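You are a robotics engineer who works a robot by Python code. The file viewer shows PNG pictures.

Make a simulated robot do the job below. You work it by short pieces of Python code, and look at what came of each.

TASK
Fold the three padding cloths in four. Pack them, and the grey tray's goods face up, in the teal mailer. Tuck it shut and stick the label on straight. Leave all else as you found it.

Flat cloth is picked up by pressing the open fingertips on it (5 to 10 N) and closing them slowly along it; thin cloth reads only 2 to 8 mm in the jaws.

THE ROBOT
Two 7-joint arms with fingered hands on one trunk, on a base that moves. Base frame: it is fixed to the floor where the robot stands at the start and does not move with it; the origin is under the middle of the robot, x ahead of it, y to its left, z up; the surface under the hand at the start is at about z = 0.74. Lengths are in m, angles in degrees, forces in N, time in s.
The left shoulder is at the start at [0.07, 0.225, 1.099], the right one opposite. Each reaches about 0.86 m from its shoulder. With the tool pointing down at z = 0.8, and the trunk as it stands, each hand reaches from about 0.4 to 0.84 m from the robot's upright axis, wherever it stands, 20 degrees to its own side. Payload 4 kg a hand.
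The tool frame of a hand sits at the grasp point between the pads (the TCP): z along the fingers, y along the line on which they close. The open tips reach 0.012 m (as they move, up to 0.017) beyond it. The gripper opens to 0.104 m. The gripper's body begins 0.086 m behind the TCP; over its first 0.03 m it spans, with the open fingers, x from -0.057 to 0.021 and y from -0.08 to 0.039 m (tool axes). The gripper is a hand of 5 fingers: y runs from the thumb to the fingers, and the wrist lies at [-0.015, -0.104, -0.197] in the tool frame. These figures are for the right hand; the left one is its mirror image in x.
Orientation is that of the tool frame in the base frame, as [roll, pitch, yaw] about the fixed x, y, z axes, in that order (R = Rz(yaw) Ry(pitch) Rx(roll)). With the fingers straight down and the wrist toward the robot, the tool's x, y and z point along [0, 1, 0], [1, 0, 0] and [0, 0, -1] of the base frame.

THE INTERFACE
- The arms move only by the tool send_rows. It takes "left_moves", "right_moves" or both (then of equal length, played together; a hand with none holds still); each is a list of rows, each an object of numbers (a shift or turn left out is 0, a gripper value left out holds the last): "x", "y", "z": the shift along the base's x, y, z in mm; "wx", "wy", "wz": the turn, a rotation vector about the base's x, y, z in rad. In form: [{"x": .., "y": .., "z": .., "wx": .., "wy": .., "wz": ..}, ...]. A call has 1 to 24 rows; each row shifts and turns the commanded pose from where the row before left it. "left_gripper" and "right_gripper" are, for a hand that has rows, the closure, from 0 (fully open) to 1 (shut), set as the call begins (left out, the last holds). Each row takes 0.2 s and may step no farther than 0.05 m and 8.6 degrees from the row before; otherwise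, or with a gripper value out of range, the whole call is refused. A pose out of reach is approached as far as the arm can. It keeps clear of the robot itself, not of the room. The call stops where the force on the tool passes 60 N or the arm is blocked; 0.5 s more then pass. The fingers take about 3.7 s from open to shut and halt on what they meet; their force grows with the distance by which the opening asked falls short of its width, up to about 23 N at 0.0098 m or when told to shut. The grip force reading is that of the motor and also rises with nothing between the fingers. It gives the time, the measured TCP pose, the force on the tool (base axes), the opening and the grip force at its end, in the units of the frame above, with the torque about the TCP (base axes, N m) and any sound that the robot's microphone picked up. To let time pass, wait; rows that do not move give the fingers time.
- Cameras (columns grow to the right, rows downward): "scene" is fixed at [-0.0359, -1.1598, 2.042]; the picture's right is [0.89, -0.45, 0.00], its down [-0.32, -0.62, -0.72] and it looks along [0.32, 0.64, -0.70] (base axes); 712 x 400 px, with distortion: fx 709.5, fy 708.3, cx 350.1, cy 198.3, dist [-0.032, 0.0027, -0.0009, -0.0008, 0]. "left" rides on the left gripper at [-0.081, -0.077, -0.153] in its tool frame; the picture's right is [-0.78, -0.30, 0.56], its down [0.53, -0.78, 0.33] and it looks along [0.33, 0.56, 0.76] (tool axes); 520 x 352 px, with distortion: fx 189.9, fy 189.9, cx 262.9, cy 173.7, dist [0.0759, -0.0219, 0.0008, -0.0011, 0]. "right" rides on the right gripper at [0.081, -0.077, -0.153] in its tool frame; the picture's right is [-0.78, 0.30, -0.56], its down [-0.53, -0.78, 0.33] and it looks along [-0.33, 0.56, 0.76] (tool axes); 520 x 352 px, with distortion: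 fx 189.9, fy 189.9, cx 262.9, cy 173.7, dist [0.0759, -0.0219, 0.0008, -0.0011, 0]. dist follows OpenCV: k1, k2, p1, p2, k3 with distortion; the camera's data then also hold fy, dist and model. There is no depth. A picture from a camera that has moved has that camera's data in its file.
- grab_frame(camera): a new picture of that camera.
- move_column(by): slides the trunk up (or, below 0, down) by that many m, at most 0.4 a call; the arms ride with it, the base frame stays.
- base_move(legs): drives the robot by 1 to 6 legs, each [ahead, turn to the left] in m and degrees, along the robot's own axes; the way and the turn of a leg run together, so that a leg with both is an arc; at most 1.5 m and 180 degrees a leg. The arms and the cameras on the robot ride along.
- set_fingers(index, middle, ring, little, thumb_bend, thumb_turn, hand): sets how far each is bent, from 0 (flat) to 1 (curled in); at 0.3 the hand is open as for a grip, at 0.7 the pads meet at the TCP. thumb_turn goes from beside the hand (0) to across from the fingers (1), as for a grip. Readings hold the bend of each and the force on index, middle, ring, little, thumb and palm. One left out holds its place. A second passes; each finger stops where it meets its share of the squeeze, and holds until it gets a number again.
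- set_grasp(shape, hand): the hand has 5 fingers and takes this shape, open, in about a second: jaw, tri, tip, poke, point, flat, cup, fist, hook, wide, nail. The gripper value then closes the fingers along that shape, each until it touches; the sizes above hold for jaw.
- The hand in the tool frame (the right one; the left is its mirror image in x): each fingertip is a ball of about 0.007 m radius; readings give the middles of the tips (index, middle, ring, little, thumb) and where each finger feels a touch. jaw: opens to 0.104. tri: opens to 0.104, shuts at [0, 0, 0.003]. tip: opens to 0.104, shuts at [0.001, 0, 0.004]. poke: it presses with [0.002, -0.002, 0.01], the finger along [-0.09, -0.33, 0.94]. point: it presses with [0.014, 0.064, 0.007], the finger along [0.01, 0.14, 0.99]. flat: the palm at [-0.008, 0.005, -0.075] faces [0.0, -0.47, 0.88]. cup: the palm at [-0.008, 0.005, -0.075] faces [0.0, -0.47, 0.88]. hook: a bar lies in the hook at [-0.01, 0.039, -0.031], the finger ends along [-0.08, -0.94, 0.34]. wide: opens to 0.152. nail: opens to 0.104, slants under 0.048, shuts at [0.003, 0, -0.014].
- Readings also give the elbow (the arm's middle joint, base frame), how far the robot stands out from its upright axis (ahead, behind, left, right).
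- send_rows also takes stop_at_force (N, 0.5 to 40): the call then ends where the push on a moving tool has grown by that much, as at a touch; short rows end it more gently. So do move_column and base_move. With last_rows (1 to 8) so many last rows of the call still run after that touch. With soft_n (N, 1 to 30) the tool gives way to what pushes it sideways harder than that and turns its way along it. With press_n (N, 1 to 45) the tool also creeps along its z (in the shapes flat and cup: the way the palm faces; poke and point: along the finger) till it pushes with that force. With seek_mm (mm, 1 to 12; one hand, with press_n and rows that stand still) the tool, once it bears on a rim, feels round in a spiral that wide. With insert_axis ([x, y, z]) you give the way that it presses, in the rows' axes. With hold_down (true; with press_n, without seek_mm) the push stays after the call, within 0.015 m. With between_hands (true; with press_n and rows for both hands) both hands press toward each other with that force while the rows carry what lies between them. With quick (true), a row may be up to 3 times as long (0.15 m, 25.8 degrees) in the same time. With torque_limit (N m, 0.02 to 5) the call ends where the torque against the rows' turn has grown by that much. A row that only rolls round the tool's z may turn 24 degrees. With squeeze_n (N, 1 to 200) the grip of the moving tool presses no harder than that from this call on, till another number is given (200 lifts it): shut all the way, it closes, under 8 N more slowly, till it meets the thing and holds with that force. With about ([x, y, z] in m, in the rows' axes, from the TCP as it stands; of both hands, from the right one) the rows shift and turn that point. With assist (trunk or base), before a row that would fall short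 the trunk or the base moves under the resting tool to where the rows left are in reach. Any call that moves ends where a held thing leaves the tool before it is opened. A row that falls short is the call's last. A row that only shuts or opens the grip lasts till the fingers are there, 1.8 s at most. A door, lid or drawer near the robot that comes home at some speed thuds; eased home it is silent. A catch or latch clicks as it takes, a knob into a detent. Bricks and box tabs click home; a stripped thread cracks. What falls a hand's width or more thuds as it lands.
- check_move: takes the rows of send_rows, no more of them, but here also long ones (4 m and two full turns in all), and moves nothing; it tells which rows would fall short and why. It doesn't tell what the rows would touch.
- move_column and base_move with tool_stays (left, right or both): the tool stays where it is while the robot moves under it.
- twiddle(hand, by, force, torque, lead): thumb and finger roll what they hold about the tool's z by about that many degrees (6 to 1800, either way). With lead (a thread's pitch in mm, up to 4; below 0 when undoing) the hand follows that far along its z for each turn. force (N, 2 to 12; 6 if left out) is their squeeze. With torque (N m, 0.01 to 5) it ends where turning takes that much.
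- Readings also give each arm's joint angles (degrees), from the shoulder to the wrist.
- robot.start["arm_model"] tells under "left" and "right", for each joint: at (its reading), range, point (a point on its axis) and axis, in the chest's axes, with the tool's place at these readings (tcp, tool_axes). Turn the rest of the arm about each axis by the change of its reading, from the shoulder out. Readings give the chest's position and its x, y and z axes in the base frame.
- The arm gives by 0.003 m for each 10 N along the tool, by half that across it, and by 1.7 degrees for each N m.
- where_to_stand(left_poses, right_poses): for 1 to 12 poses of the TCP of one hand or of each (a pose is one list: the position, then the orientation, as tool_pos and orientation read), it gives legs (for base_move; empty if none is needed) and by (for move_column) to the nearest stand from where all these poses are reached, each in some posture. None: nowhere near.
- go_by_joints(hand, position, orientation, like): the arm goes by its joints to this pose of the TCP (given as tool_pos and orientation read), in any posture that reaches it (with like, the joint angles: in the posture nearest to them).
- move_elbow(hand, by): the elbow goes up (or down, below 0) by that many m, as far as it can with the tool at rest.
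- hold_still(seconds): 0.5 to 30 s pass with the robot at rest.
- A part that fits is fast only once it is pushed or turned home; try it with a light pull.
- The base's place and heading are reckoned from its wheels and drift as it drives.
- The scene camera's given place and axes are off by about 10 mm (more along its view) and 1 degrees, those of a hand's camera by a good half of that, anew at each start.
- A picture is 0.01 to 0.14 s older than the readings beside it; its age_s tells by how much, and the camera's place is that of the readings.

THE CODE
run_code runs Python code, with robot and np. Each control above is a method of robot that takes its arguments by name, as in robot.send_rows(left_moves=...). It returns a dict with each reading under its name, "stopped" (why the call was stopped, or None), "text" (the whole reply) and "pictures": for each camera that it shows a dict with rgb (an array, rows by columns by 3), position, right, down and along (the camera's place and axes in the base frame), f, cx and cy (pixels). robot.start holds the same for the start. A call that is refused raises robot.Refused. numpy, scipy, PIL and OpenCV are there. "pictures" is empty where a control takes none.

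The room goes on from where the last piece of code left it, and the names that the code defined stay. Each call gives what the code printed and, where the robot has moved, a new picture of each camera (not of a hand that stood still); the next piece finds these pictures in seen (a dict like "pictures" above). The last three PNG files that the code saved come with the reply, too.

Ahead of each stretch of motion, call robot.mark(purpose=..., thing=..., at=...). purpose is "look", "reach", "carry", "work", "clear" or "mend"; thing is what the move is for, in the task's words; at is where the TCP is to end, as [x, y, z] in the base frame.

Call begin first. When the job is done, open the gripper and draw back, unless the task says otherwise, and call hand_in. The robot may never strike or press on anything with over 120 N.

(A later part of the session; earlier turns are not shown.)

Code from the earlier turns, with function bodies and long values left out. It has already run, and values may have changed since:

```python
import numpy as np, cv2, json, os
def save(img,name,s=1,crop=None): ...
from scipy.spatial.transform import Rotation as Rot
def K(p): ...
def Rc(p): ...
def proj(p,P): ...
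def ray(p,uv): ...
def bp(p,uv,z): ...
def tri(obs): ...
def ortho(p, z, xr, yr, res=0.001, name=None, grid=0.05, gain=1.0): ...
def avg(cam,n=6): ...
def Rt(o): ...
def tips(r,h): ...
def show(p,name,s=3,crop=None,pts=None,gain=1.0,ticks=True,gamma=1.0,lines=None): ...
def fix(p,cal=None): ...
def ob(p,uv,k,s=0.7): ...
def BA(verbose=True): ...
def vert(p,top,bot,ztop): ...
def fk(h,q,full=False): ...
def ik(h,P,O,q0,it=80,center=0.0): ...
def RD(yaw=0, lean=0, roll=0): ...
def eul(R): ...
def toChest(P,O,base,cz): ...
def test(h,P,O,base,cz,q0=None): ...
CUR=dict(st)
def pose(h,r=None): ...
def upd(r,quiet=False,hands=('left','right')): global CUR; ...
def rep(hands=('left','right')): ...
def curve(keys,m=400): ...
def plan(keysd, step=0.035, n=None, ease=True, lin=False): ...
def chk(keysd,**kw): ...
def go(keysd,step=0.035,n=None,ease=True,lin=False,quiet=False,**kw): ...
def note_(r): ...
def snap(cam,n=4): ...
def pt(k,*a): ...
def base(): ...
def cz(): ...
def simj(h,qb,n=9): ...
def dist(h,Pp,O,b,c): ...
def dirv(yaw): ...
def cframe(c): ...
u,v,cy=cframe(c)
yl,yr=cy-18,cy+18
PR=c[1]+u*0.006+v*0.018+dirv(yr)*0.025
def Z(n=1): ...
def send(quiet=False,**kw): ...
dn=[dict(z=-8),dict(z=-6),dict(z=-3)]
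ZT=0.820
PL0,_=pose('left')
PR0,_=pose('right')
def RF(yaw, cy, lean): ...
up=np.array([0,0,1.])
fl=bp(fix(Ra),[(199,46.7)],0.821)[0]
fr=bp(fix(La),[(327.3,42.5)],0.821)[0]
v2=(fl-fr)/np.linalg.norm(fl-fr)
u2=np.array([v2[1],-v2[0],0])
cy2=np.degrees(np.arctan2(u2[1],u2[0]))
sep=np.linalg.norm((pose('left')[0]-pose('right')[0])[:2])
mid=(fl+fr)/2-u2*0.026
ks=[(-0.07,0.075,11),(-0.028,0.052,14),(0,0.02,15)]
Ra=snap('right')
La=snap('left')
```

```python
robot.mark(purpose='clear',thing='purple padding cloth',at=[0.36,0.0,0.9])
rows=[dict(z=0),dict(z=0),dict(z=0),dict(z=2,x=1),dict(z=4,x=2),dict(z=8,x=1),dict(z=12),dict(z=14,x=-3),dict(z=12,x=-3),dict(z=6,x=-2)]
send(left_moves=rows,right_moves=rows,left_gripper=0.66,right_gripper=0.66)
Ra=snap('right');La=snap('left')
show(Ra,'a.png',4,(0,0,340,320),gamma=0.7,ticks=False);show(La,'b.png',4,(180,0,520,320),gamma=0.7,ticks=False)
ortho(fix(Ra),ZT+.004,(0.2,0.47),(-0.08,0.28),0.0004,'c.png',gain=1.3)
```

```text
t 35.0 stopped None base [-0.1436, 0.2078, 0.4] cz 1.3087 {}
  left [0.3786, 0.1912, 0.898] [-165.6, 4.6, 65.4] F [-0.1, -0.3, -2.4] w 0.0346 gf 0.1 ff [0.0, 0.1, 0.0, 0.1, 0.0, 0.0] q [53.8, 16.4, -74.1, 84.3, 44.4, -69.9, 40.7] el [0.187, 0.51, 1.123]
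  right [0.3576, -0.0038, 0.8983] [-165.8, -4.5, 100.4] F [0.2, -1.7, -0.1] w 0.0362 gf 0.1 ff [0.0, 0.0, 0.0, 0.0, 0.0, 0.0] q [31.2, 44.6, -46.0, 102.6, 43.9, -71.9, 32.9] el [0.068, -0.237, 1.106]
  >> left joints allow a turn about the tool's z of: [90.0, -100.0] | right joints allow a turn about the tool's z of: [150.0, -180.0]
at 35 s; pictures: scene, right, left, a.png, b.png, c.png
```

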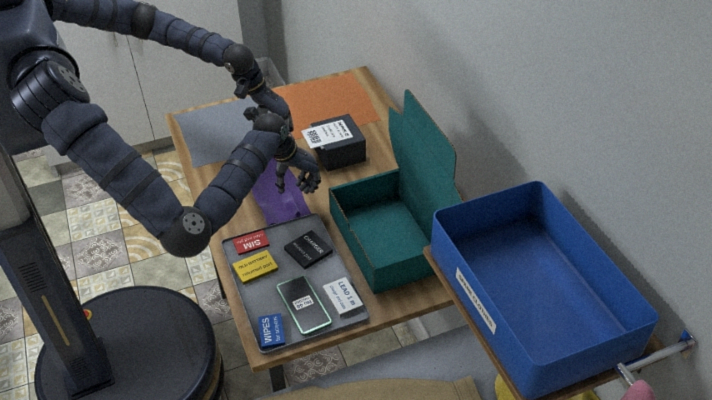

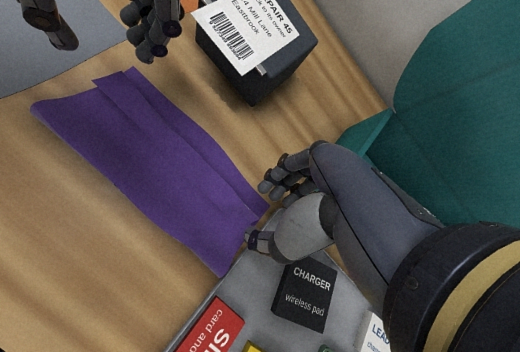

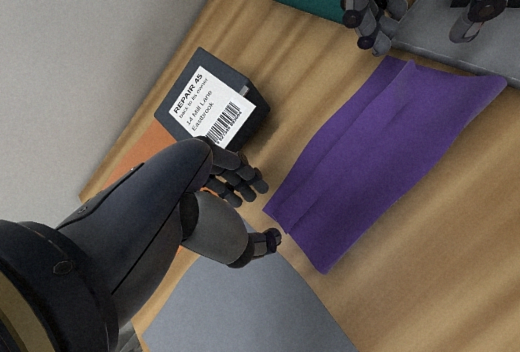

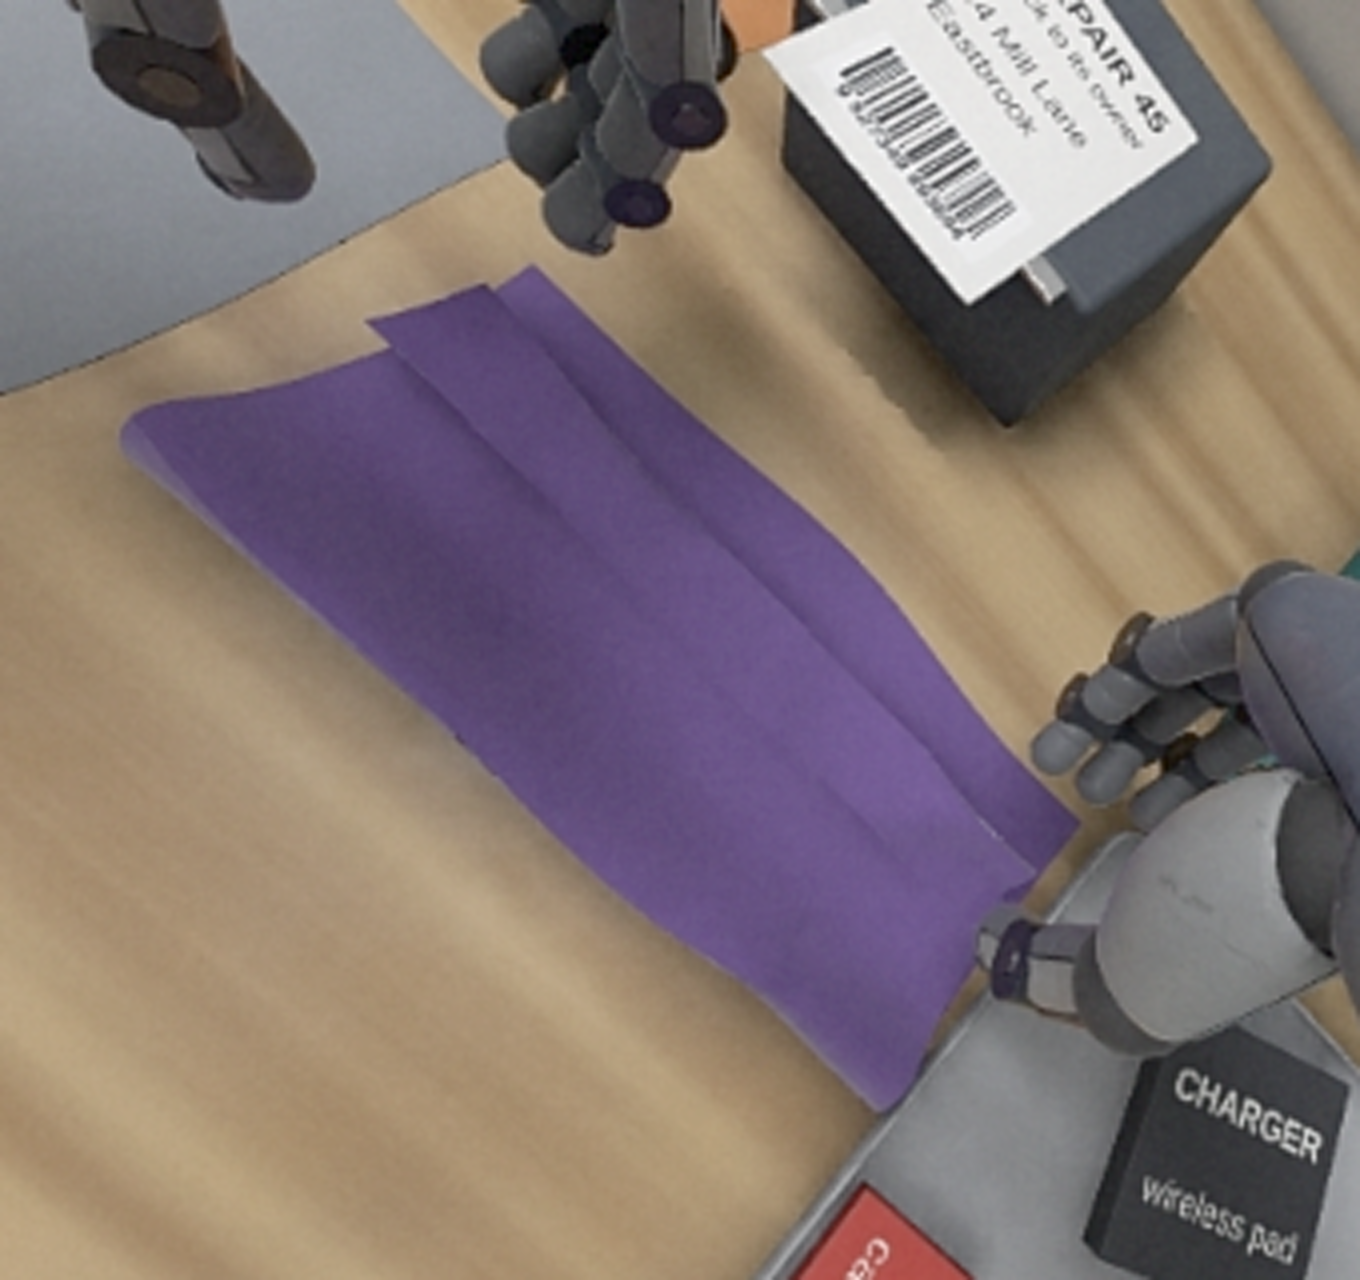

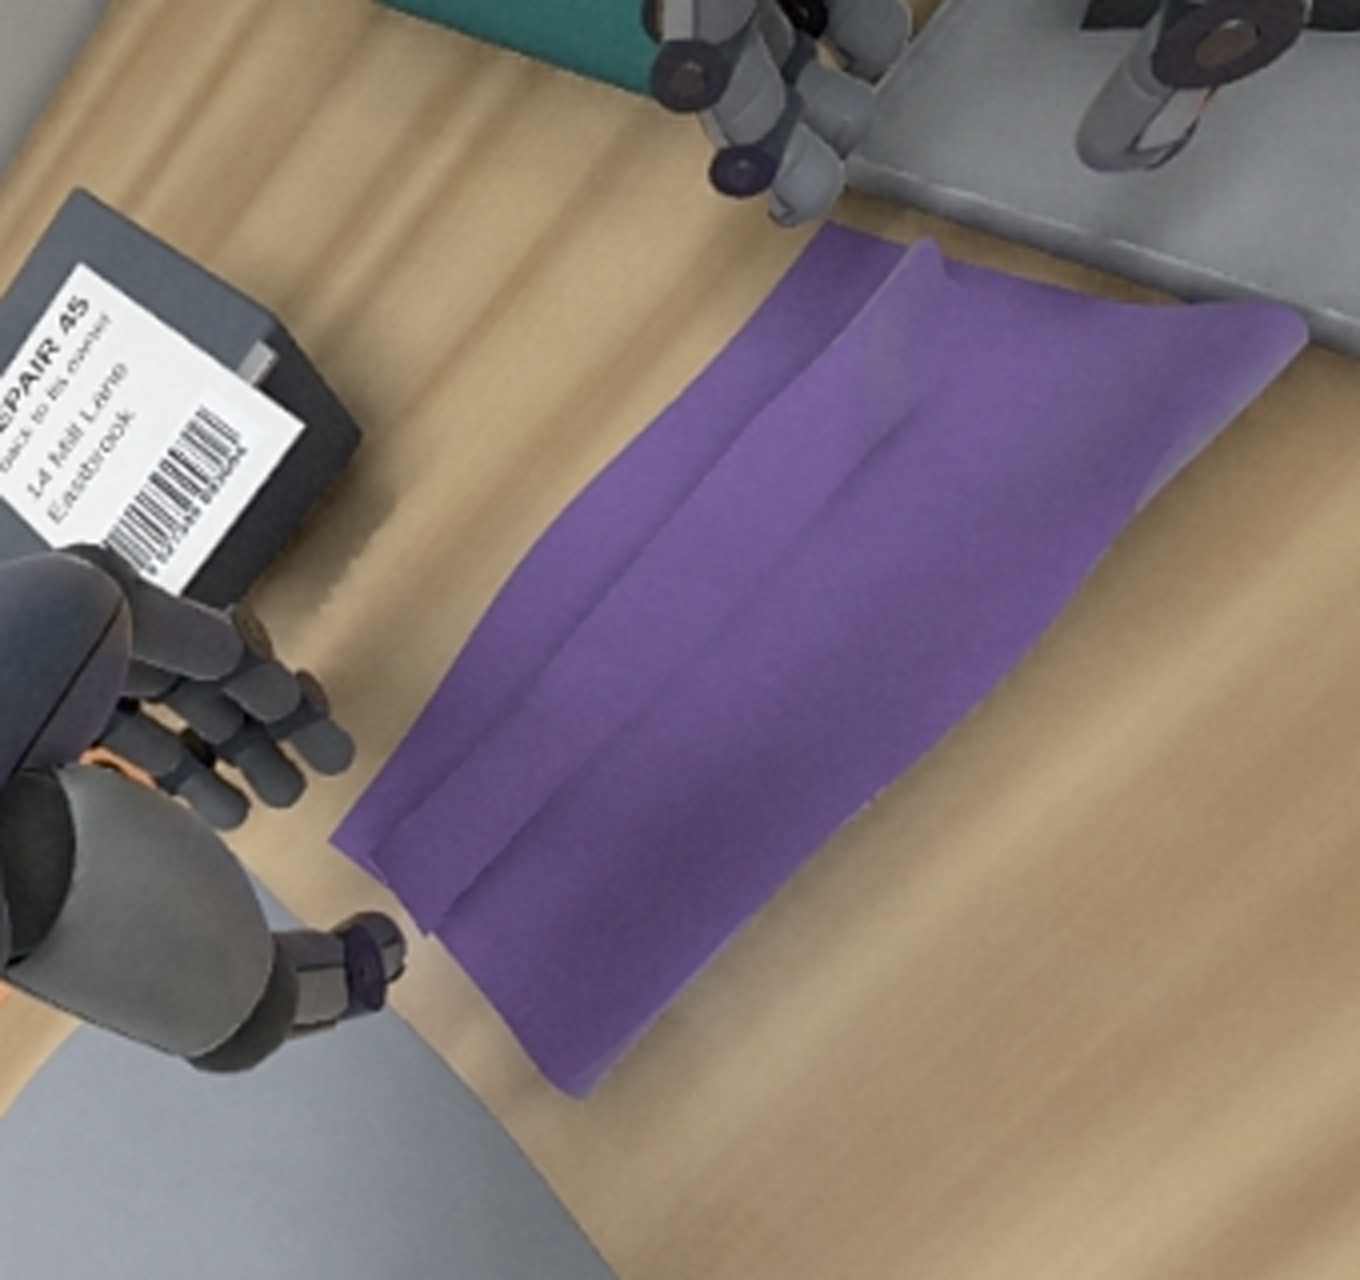

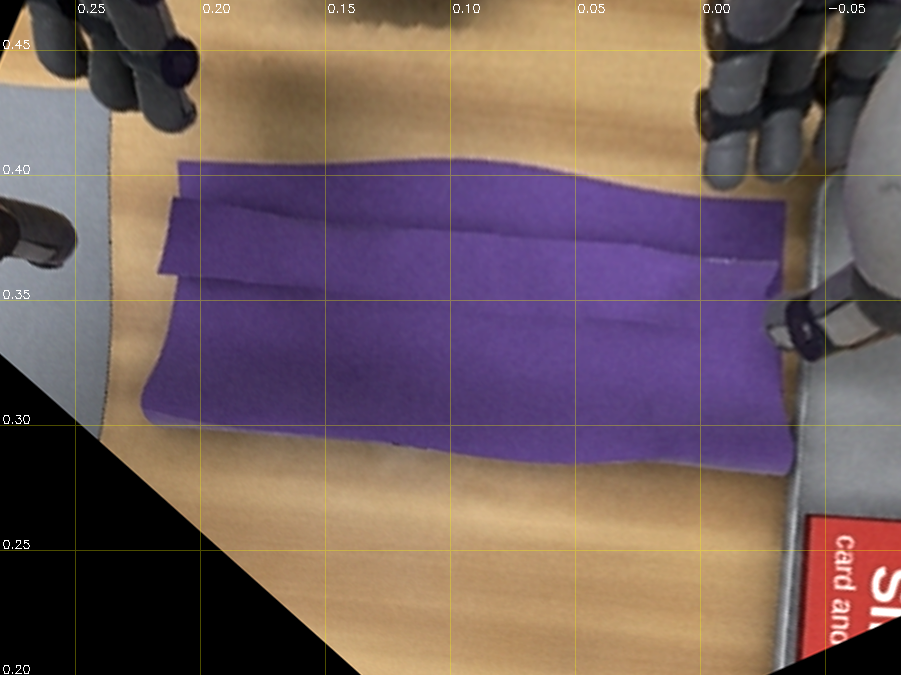

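```python
ra,la=fix(Ra),fix(La)
for n,a,b in [('spineL',(31,108),(323.5,273.5)),('spineR',(220.5,276.5),(506,81)),('hemL',(91.3,80),(287,233.5)),('ridgeL',(121.7,71),(272.7,214)),('farL',(133,66),(262,209.5)),('farR',(269.5,205.5),(386,55)),('ridgeR',(258.5,218.5),(411.5,59.5))]:
    X,e=tri([(ra,a),(la,b)]); print(n,X.round(4),e)
```

```text
spineL [0.3032 0.2165 0.831 ] [0.0005, 0.0005]
spineR [ 0.2827 -0.0336  0.8267] [0.0005, 0.0005]
hemL [0.3577 0.2086 0.8371] [0.0005, 0.0005]
ridgeL [0.3862 0.2019 0.8373] [0.0009, 0.0009]
farL [0.4071 0.2115 0.819 ] [0.0003, 0.0003]
farR [ 0.3926 -0.0376  0.8139] [0.0002, 0.0002]
ridgeR [ 0.3631 -0.0304  0.8272] [0.0005, 0.0005]
at 35 s; pictures: none, as the robot has not moved
```

```python
sL=np.array([0.303,0.2165,ZT]);sR=np.array([0.283,-0.032,ZT])
v2=(sL-sR)/np.linalg.norm(sL-sR);u2=np.array([v2[1],-v2[0],0]);cy=np.degrees(np.arctan2(u2[1],u2[0]))
yl,yr=cy-14,cy+14
PL=sL+u2*0.008-v2*0.028;PR=sR+u2*0.008+v2*0.036
robot.mark(purpose='mend',thing='purple padding cloth',at=[*PR[:2],0.834])
go({'left':[(PL+u2*0.012+up*0.055,RD(yl)),(PL+up*0.02,RD(yl))],'right':[(PR+u2*0.012+up*0.055,RD(yr)),(PR+up*0.02,RD(yr))]},step=0.018,quiet=True,left_gripper=0.6,right_gripper=0.6)
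send(left_moves=Z(4),right_moves=Z(4),press_n=6)
send(left_moves=Z(9),right_moves=Z(9),press_n=6,left_gripper=1.0,right_gripper=1.0)
Ra=snap('right');La=snap('left')
show(Ra,'a.png',4,(0,0,340,320),gamma=0.7,ticks=False);show(La,'b.png',4,(180,0,520,320),gamma=0.7,ticks=False)
```

```text
t 38.9 stopped None base [-0.1436, 0.2078, 0.3] cz 1.3077 {}
  left [0.3097, 0.187, 0.8321] [179.7, 0.2, 71.2] F [1.1, 1.2, 5.3] w 0.0413 gf 0.0 ff [0.0, 0.1, 0.1, 0.0, 0.0, 0.0] q [40.5, 20.5, -83.2, 98.2, 9.1, -67.0, 66.3] el [0.131, 0.532, 1.069]
  right [0.2942, 0.0043, 0.8323] [179.6, 0.1, 99.3] F [-0.5, -0.8, 6.1] w 0.0416 gf 0.0 ff [0.0, 0.0, 0.0, 0.0, 1.3, 0.1] q [10.2, 47.7, -47.2, 113.3, 11.1, -56.2, 49.9] el [-0.017, -0.25, 1.081]
  >> left_mean force: [1.42, 0.98, 1.39] | right_mean force: [0.15, 0.5, 1.44] | right_touch: [-, -, -, -, [0.0034, -0.0333, 0.0121]] | left joints allow a turn about the tool's z of: [60.0, -80.0] | right joints allow a turn about the tool's z of: [110.0, -230.0]
t 42.9 stopped None base [-0.1436, 0.2078, 0.4] cz 1.3076 {}
  left [0.309, 0.186, 0.8331] [179.9, 0.3, 71.1] F [0.5, -1.2, 6.9] w 0.0 gf 23.0 ff [0.0, 0.1, 0.1, 0.2, 0.0, 0.0] q [40.6, 20.4, -83.1, 98.3, 9.5, -67.1, 66.1] el [0.132, 0.531, 1.069]
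  right [0.2928, 0.0053, 0.8337] [179.9, -0.1, 99.4] F [-0.6, 1.8, 4.6] w 0.0 gf 22.6 ff [0.0, 0.0, 0.1, 0.0, 0.0, 0.0] q [10.3, 47.8, -47.2, 113.6, 11.6, -56.5, 49.7] el [-0.016, -0.251, 1.081]
  >> left_mean force: [0.93, -0.84, 5.88] | right_mean force: [-1.52, 1.64, 6.22] | left joints allow a turn about the tool's z of: [60.0, -80.0] | right joints allow a turn about the tool's z of: [110.0, -230.0]
at 43 s; pictures: scene, right, left, a.png, b.png
```

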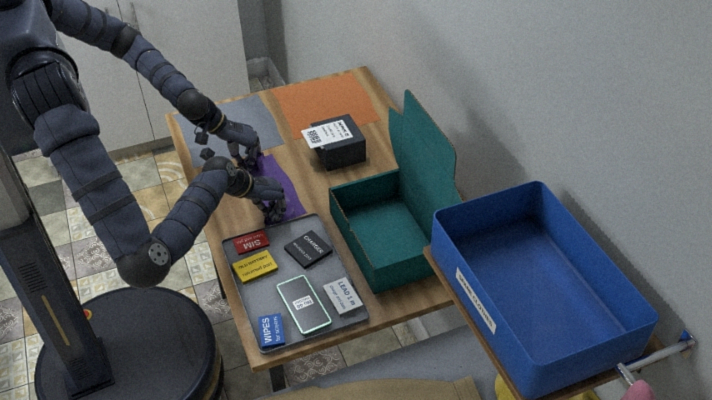

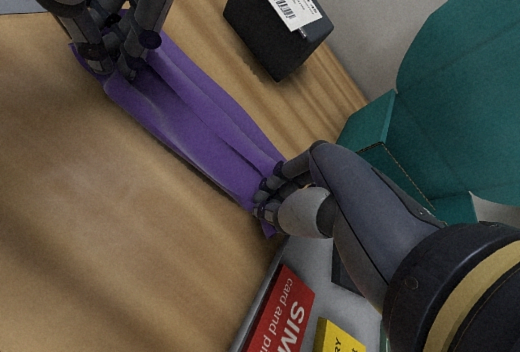

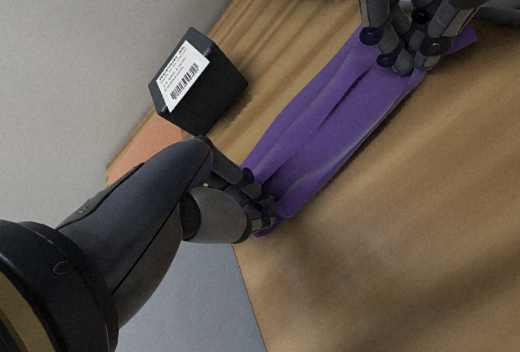

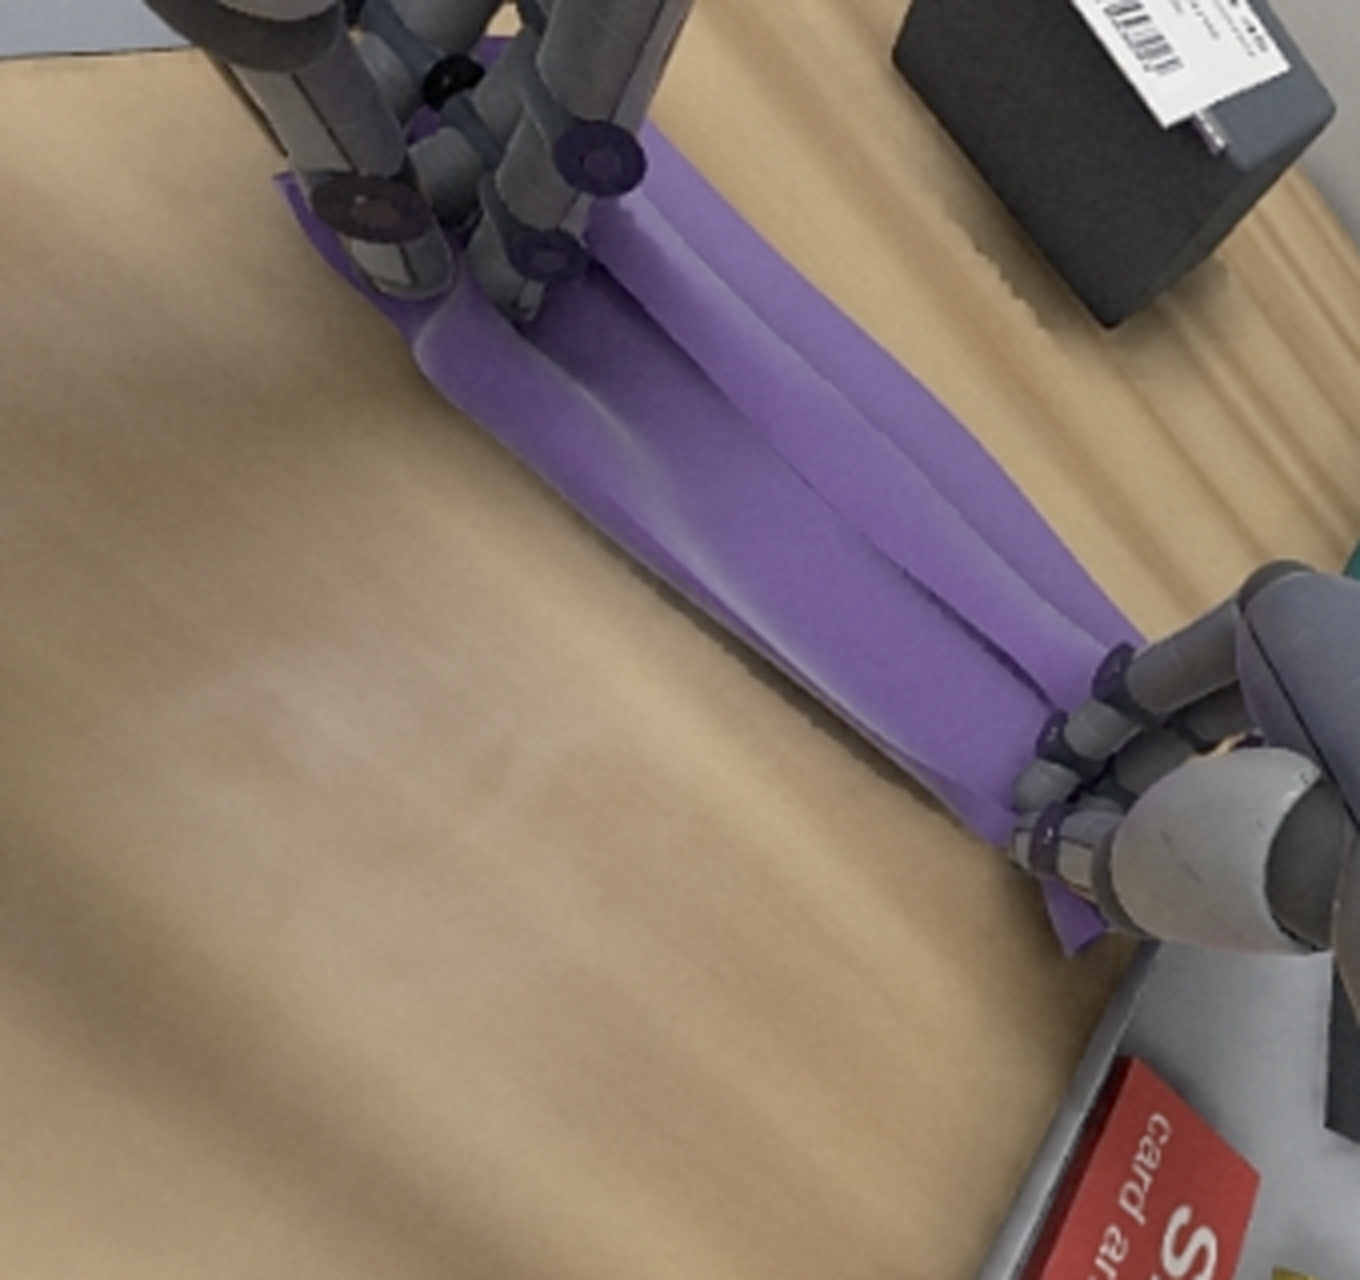

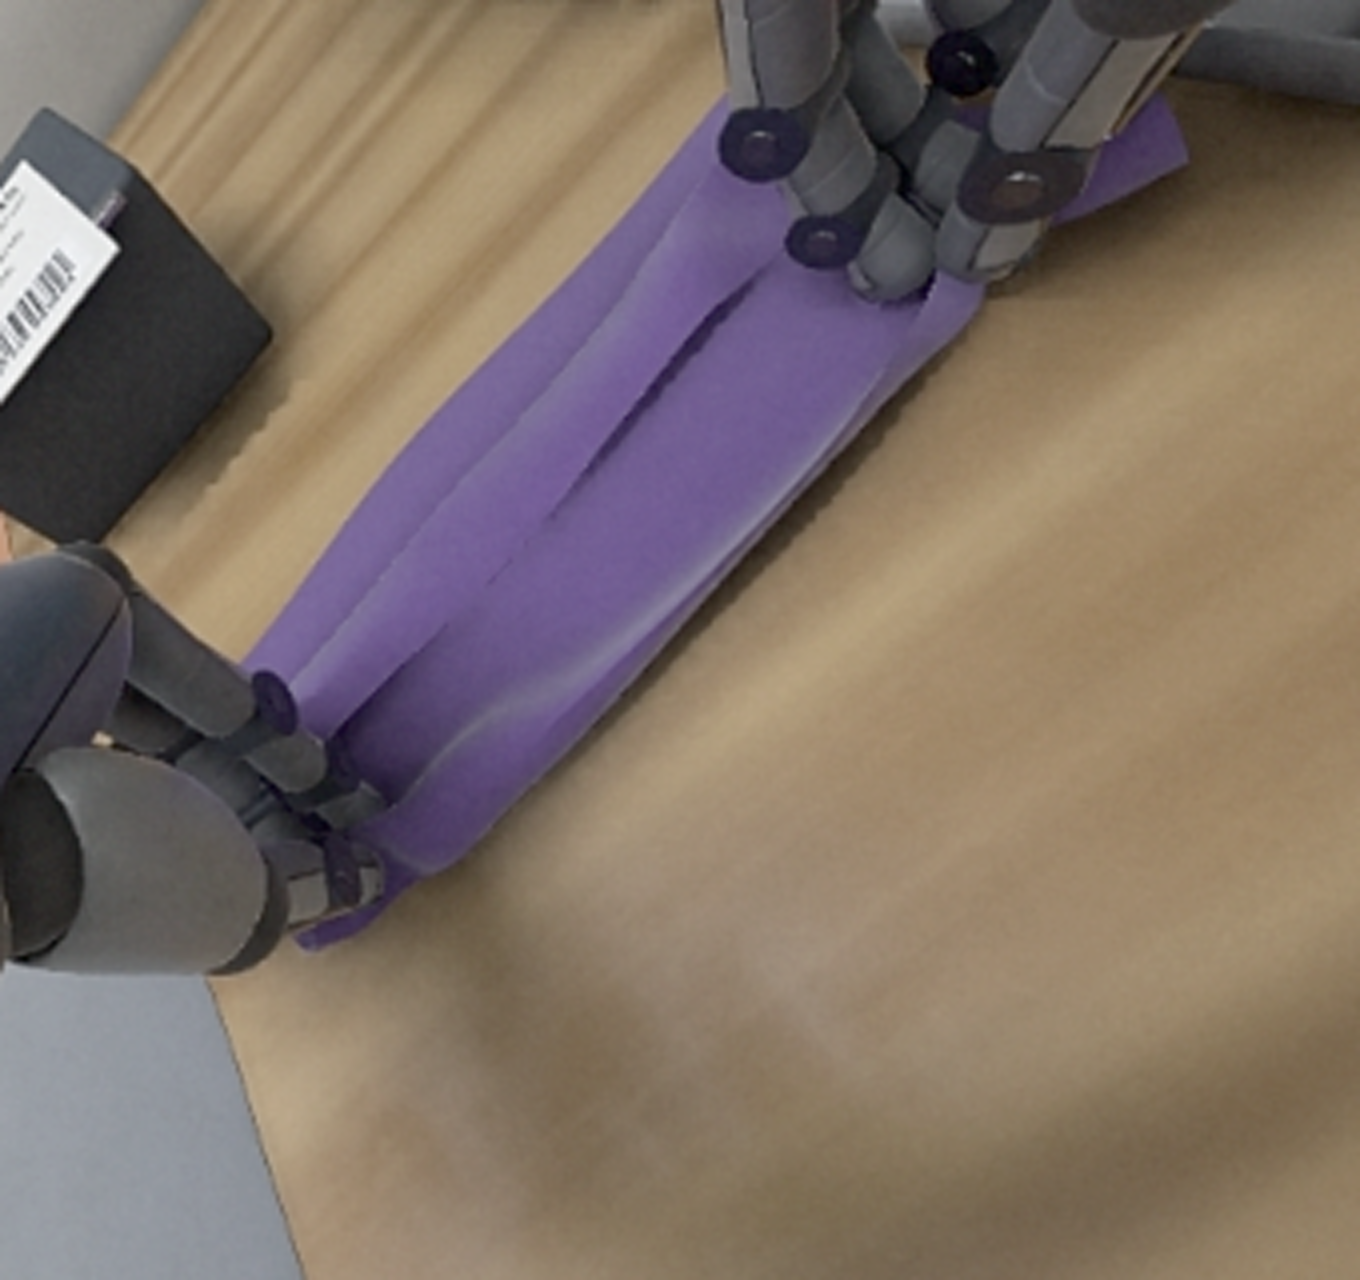

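```python
PL0,_=pose('left');PR0,_=pose('right')
ks=[(0.002,0.03),(0.015,0.07),(0.04,0.10)]
go({'left':[(PL0+u2*a+up*b,RD(yl)) for a,b in ks],'right':[(PR0+u2*a+up*b,RD(yr)) for a,b in ks]},step=0.018)
Ra=snap('right');La=snap('left');Sa=snap('scene',6)
show(Ra,'a.png',4,(0,0,340,320),gamma=0.7,ticks=False);show(La,'b.png',4,(180,0,520,320),gamma=0.7,ticks=False);show(Sa,'c.png',8,(220,110,350,240),gamma=0.7)
```

```text
t 45.0 stopped None base [-0.1437, 0.2078, 0.4] cz 1.3079 {}
  left [0.3494, 0.184, 0.9297] [-179.7, -0.2, 71.7] F [0.1, -0.3, 0.7] w 0.0 gf 22.6 ff [0.0, 0.0, 0.0, 0.0, 0.0, 0.0] q [49.9, 19.7, -76.8, 103.4, 21.4, -77.1, 60.5] el [0.17, 0.528, 1.1071]
  right [0.3334, 0.001, 0.9306] [-179.8, 0.0, 99.4] F [0.0, 1.3, -1.9] w 0.0 gf 23.2 ff [0.0, 0.1, 0.0, 0.0, 0.1, 0.0] q [21.5, 49.9, -42.9, 120.0, 25.9, -69.0, 44.4] el [0.024, -0.259, 1.106]
  >> left joints allow a turn about the tool's z of: [210.0, -60.0] | right joints allow a turn about the tool's z of: [60.0, -220.0]
at 45 s; pictures: scene, right, left, a.png, b.png, c.png
```

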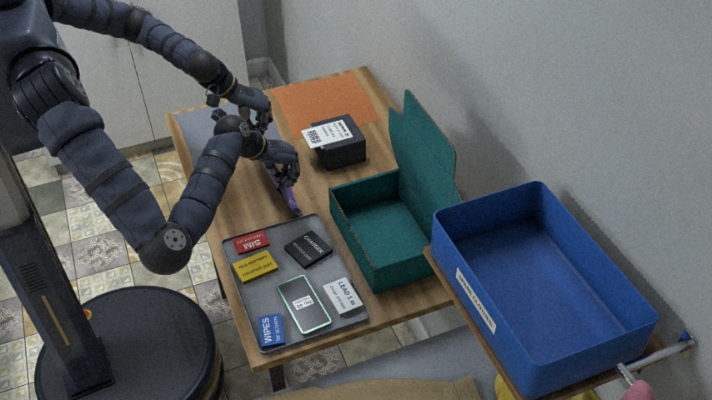

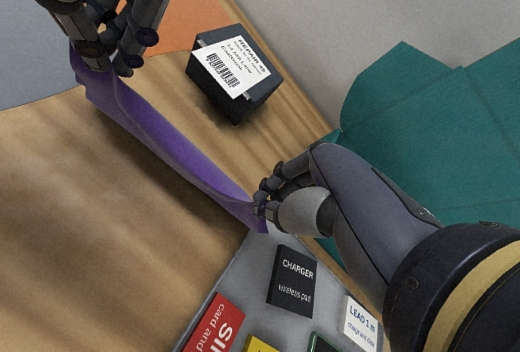

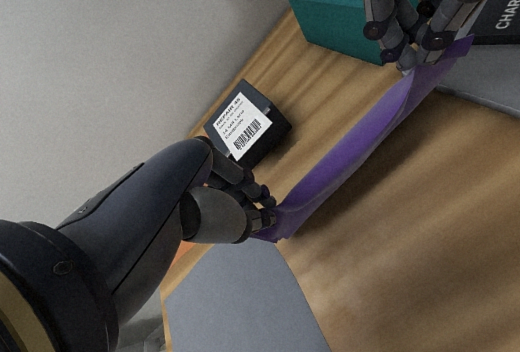

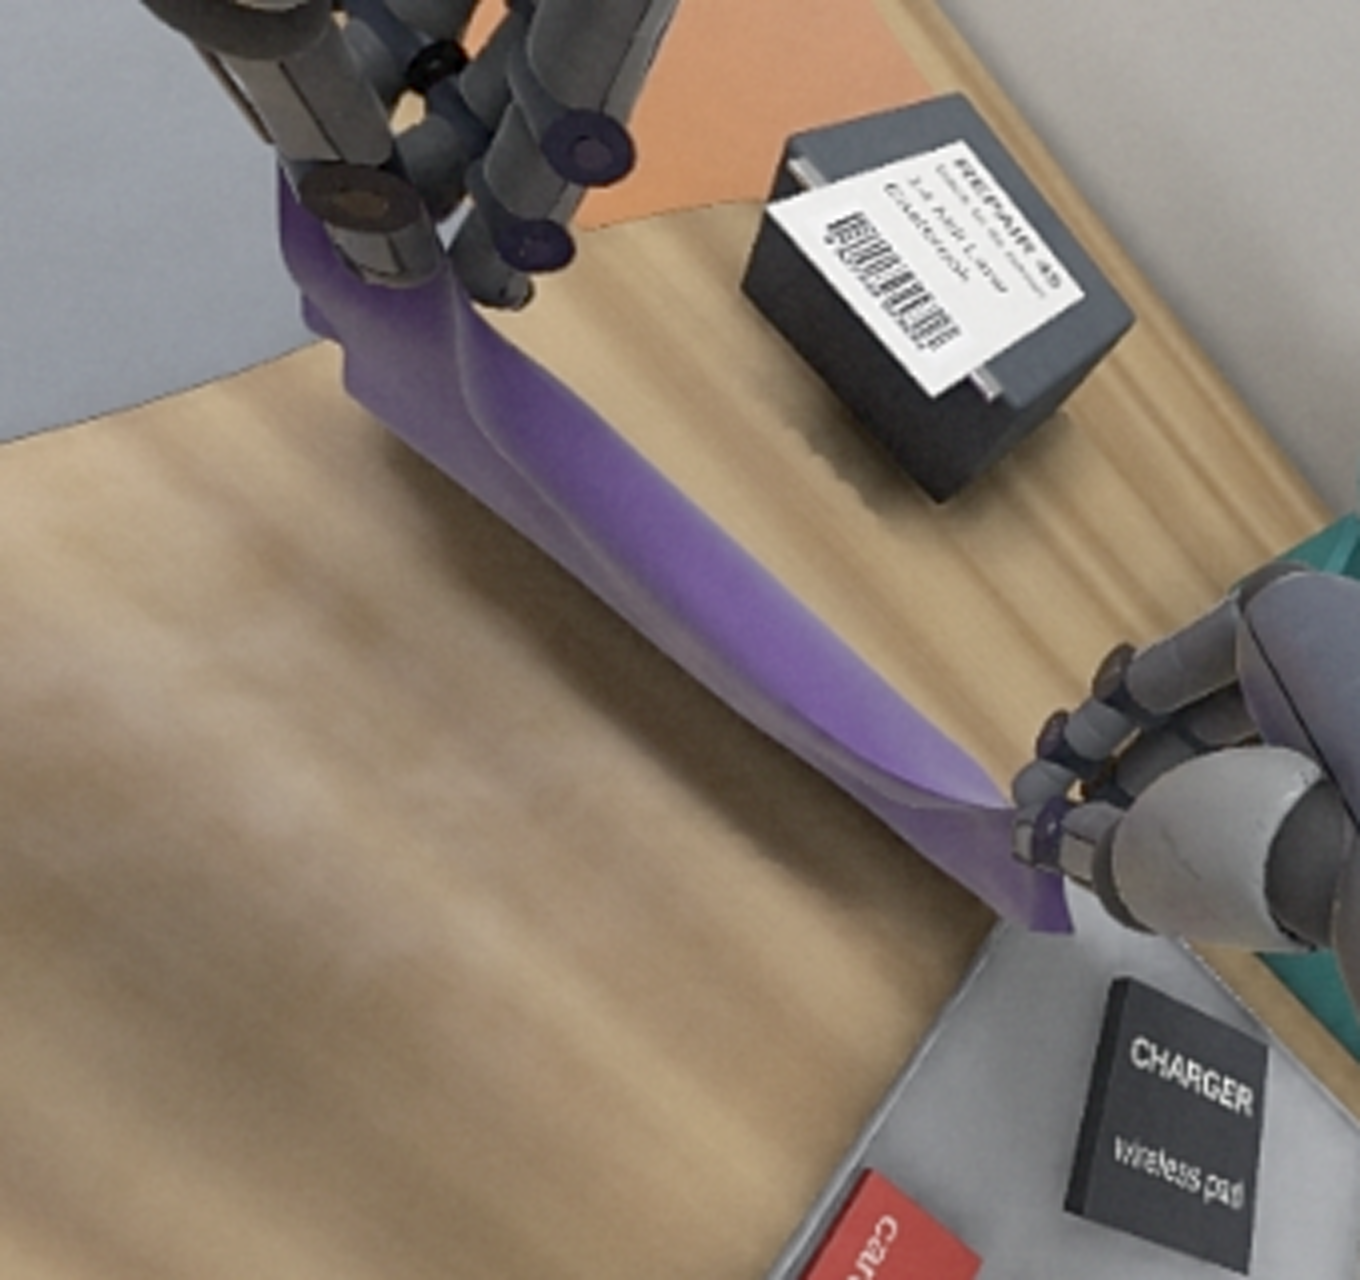

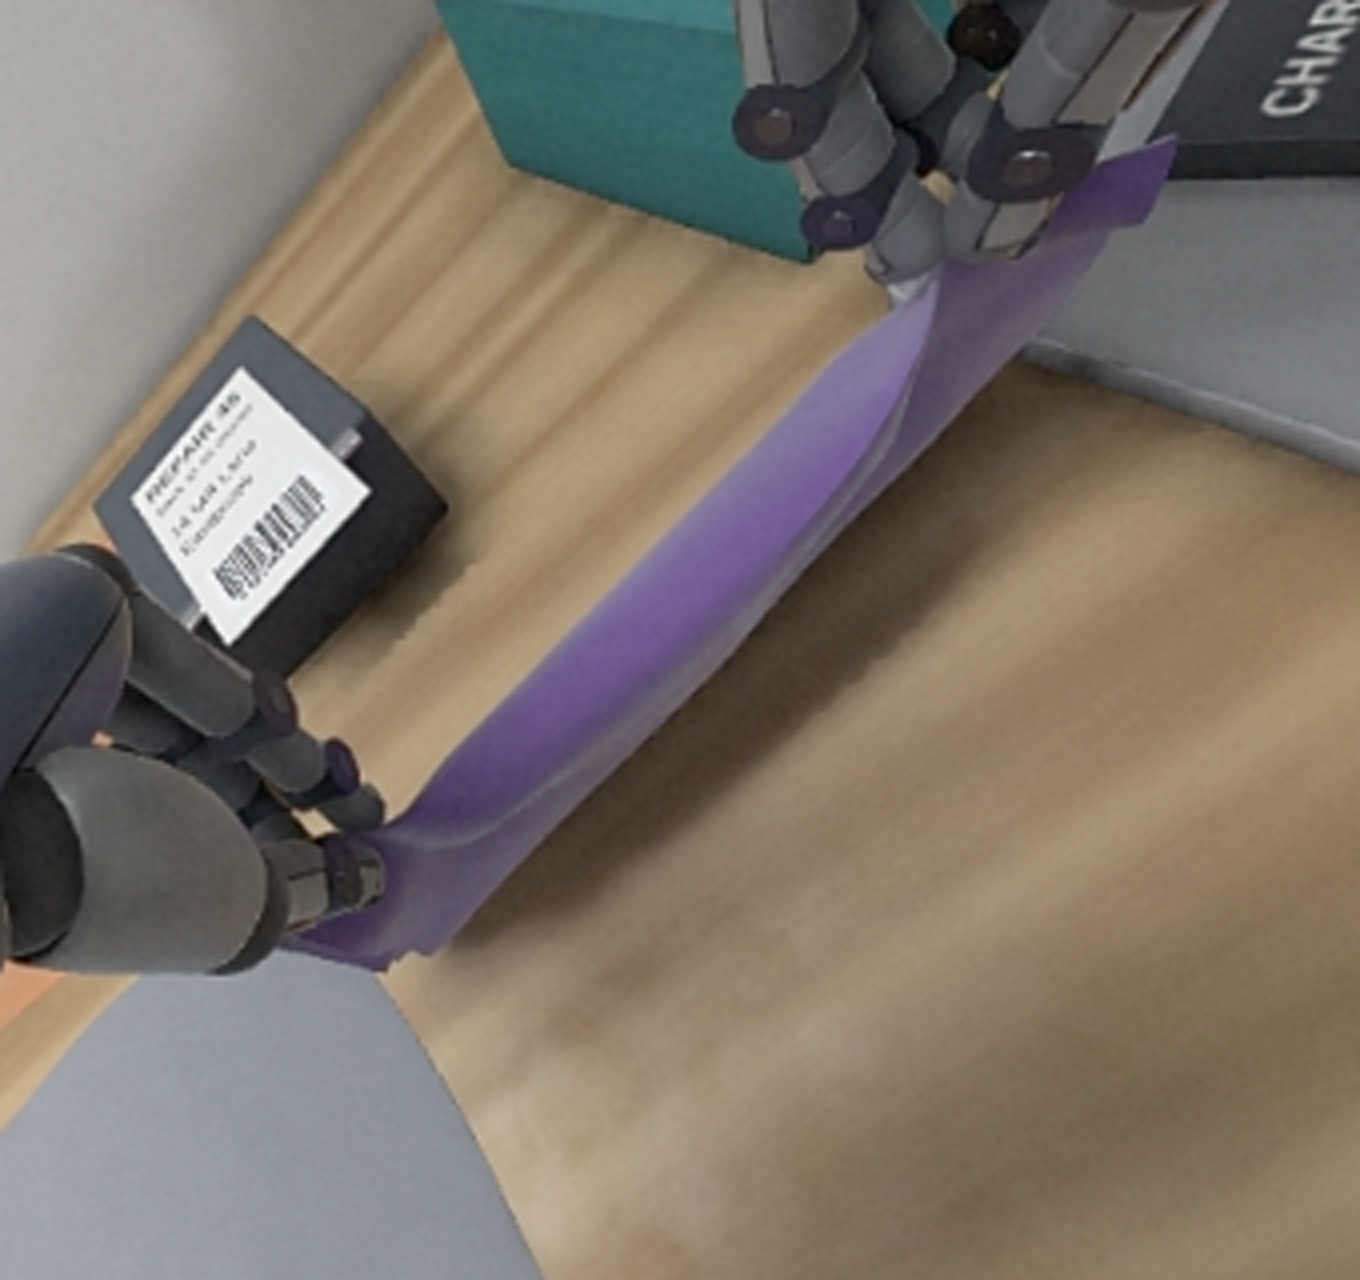

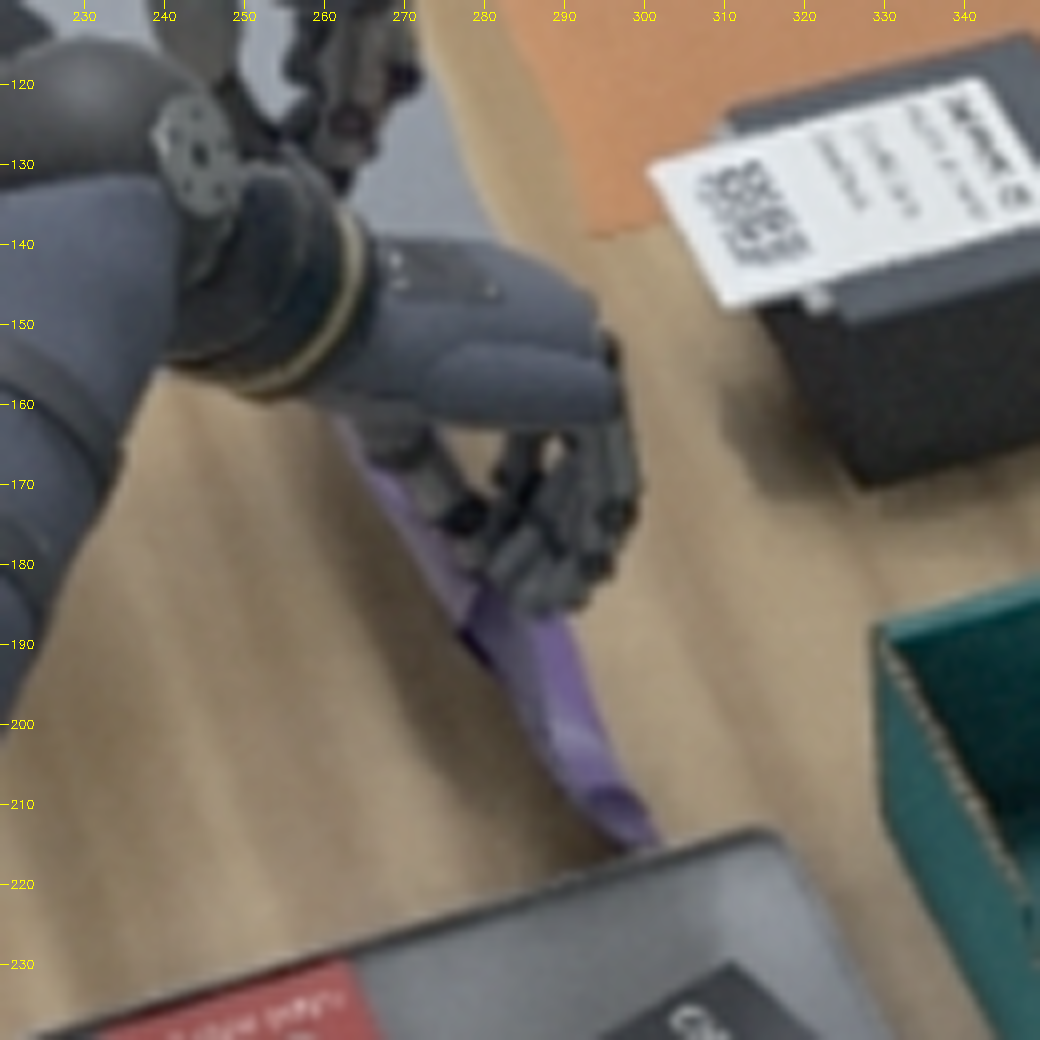

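```python
PL0,_=pose('left');PR0,_=pose('right');PL0[2]=PR0[2]=ZT
ks=[(-0.03,0.098,-4),(-0.07,0.06,-10),(-0.098,0.02,-15)]
go({'left':[(PL0+u2*a+up*b,RF(yl,cy,l)) for a,b,l in ks],'right':[(PR0+u2*a+up*b+v2*0.004,RF(yr,cy,l)) for a,b,l in ks]},step=0.018)
Ra=snap('right');La=snap('left');Sa=snap('scene',6)
show(Ra,'a.png',4,(0,0,340,320),gamma=0.7,ticks=False);show(La,'b.png',4,(180,0,520,320),gamma=0.7,ticks=False);show(Sa,'c.png',8,(220,110,350,240),gamma=0.7)
```

```text
t 47.5 stopped None base [-0.1436, 0.2078, 0.4] cz 1.3082 {}
  left [0.2514, 0.1923, 0.84] [165.2, -3.5, 71.8] F [2.5, 0.3, 2.2] w 0.0 gf 22.9 ff [0.0, 0.0, 0.0, 0.1, 0.0, 0.0] q [31.9, 24.1, -90.9, 109.5, -19.8, -73.5, 78.1] el [0.087, 0.551, 1.046]
  right [0.2359, 0.0125, 0.8396] [165.5, 3.8, 98.9] F [0.4, -1.3, -0.8] w 0.0 gf 22.5 ff [0.1, 0.0, 0.0, 0.0, 0.1, 0.1] q [-8.5, 49.2, -45.8, 122.6, -24.2, -51.6, 66.7] el [-0.091, -0.257, 1.082]
  >> left joints allow a turn about the tool's z of: [90.0, -90.0] | right joints allow a turn about the tool's z of: [110.0, -80.0]
at 48 s; pictures: scene, right, left, a.png, b.png, c.png
```

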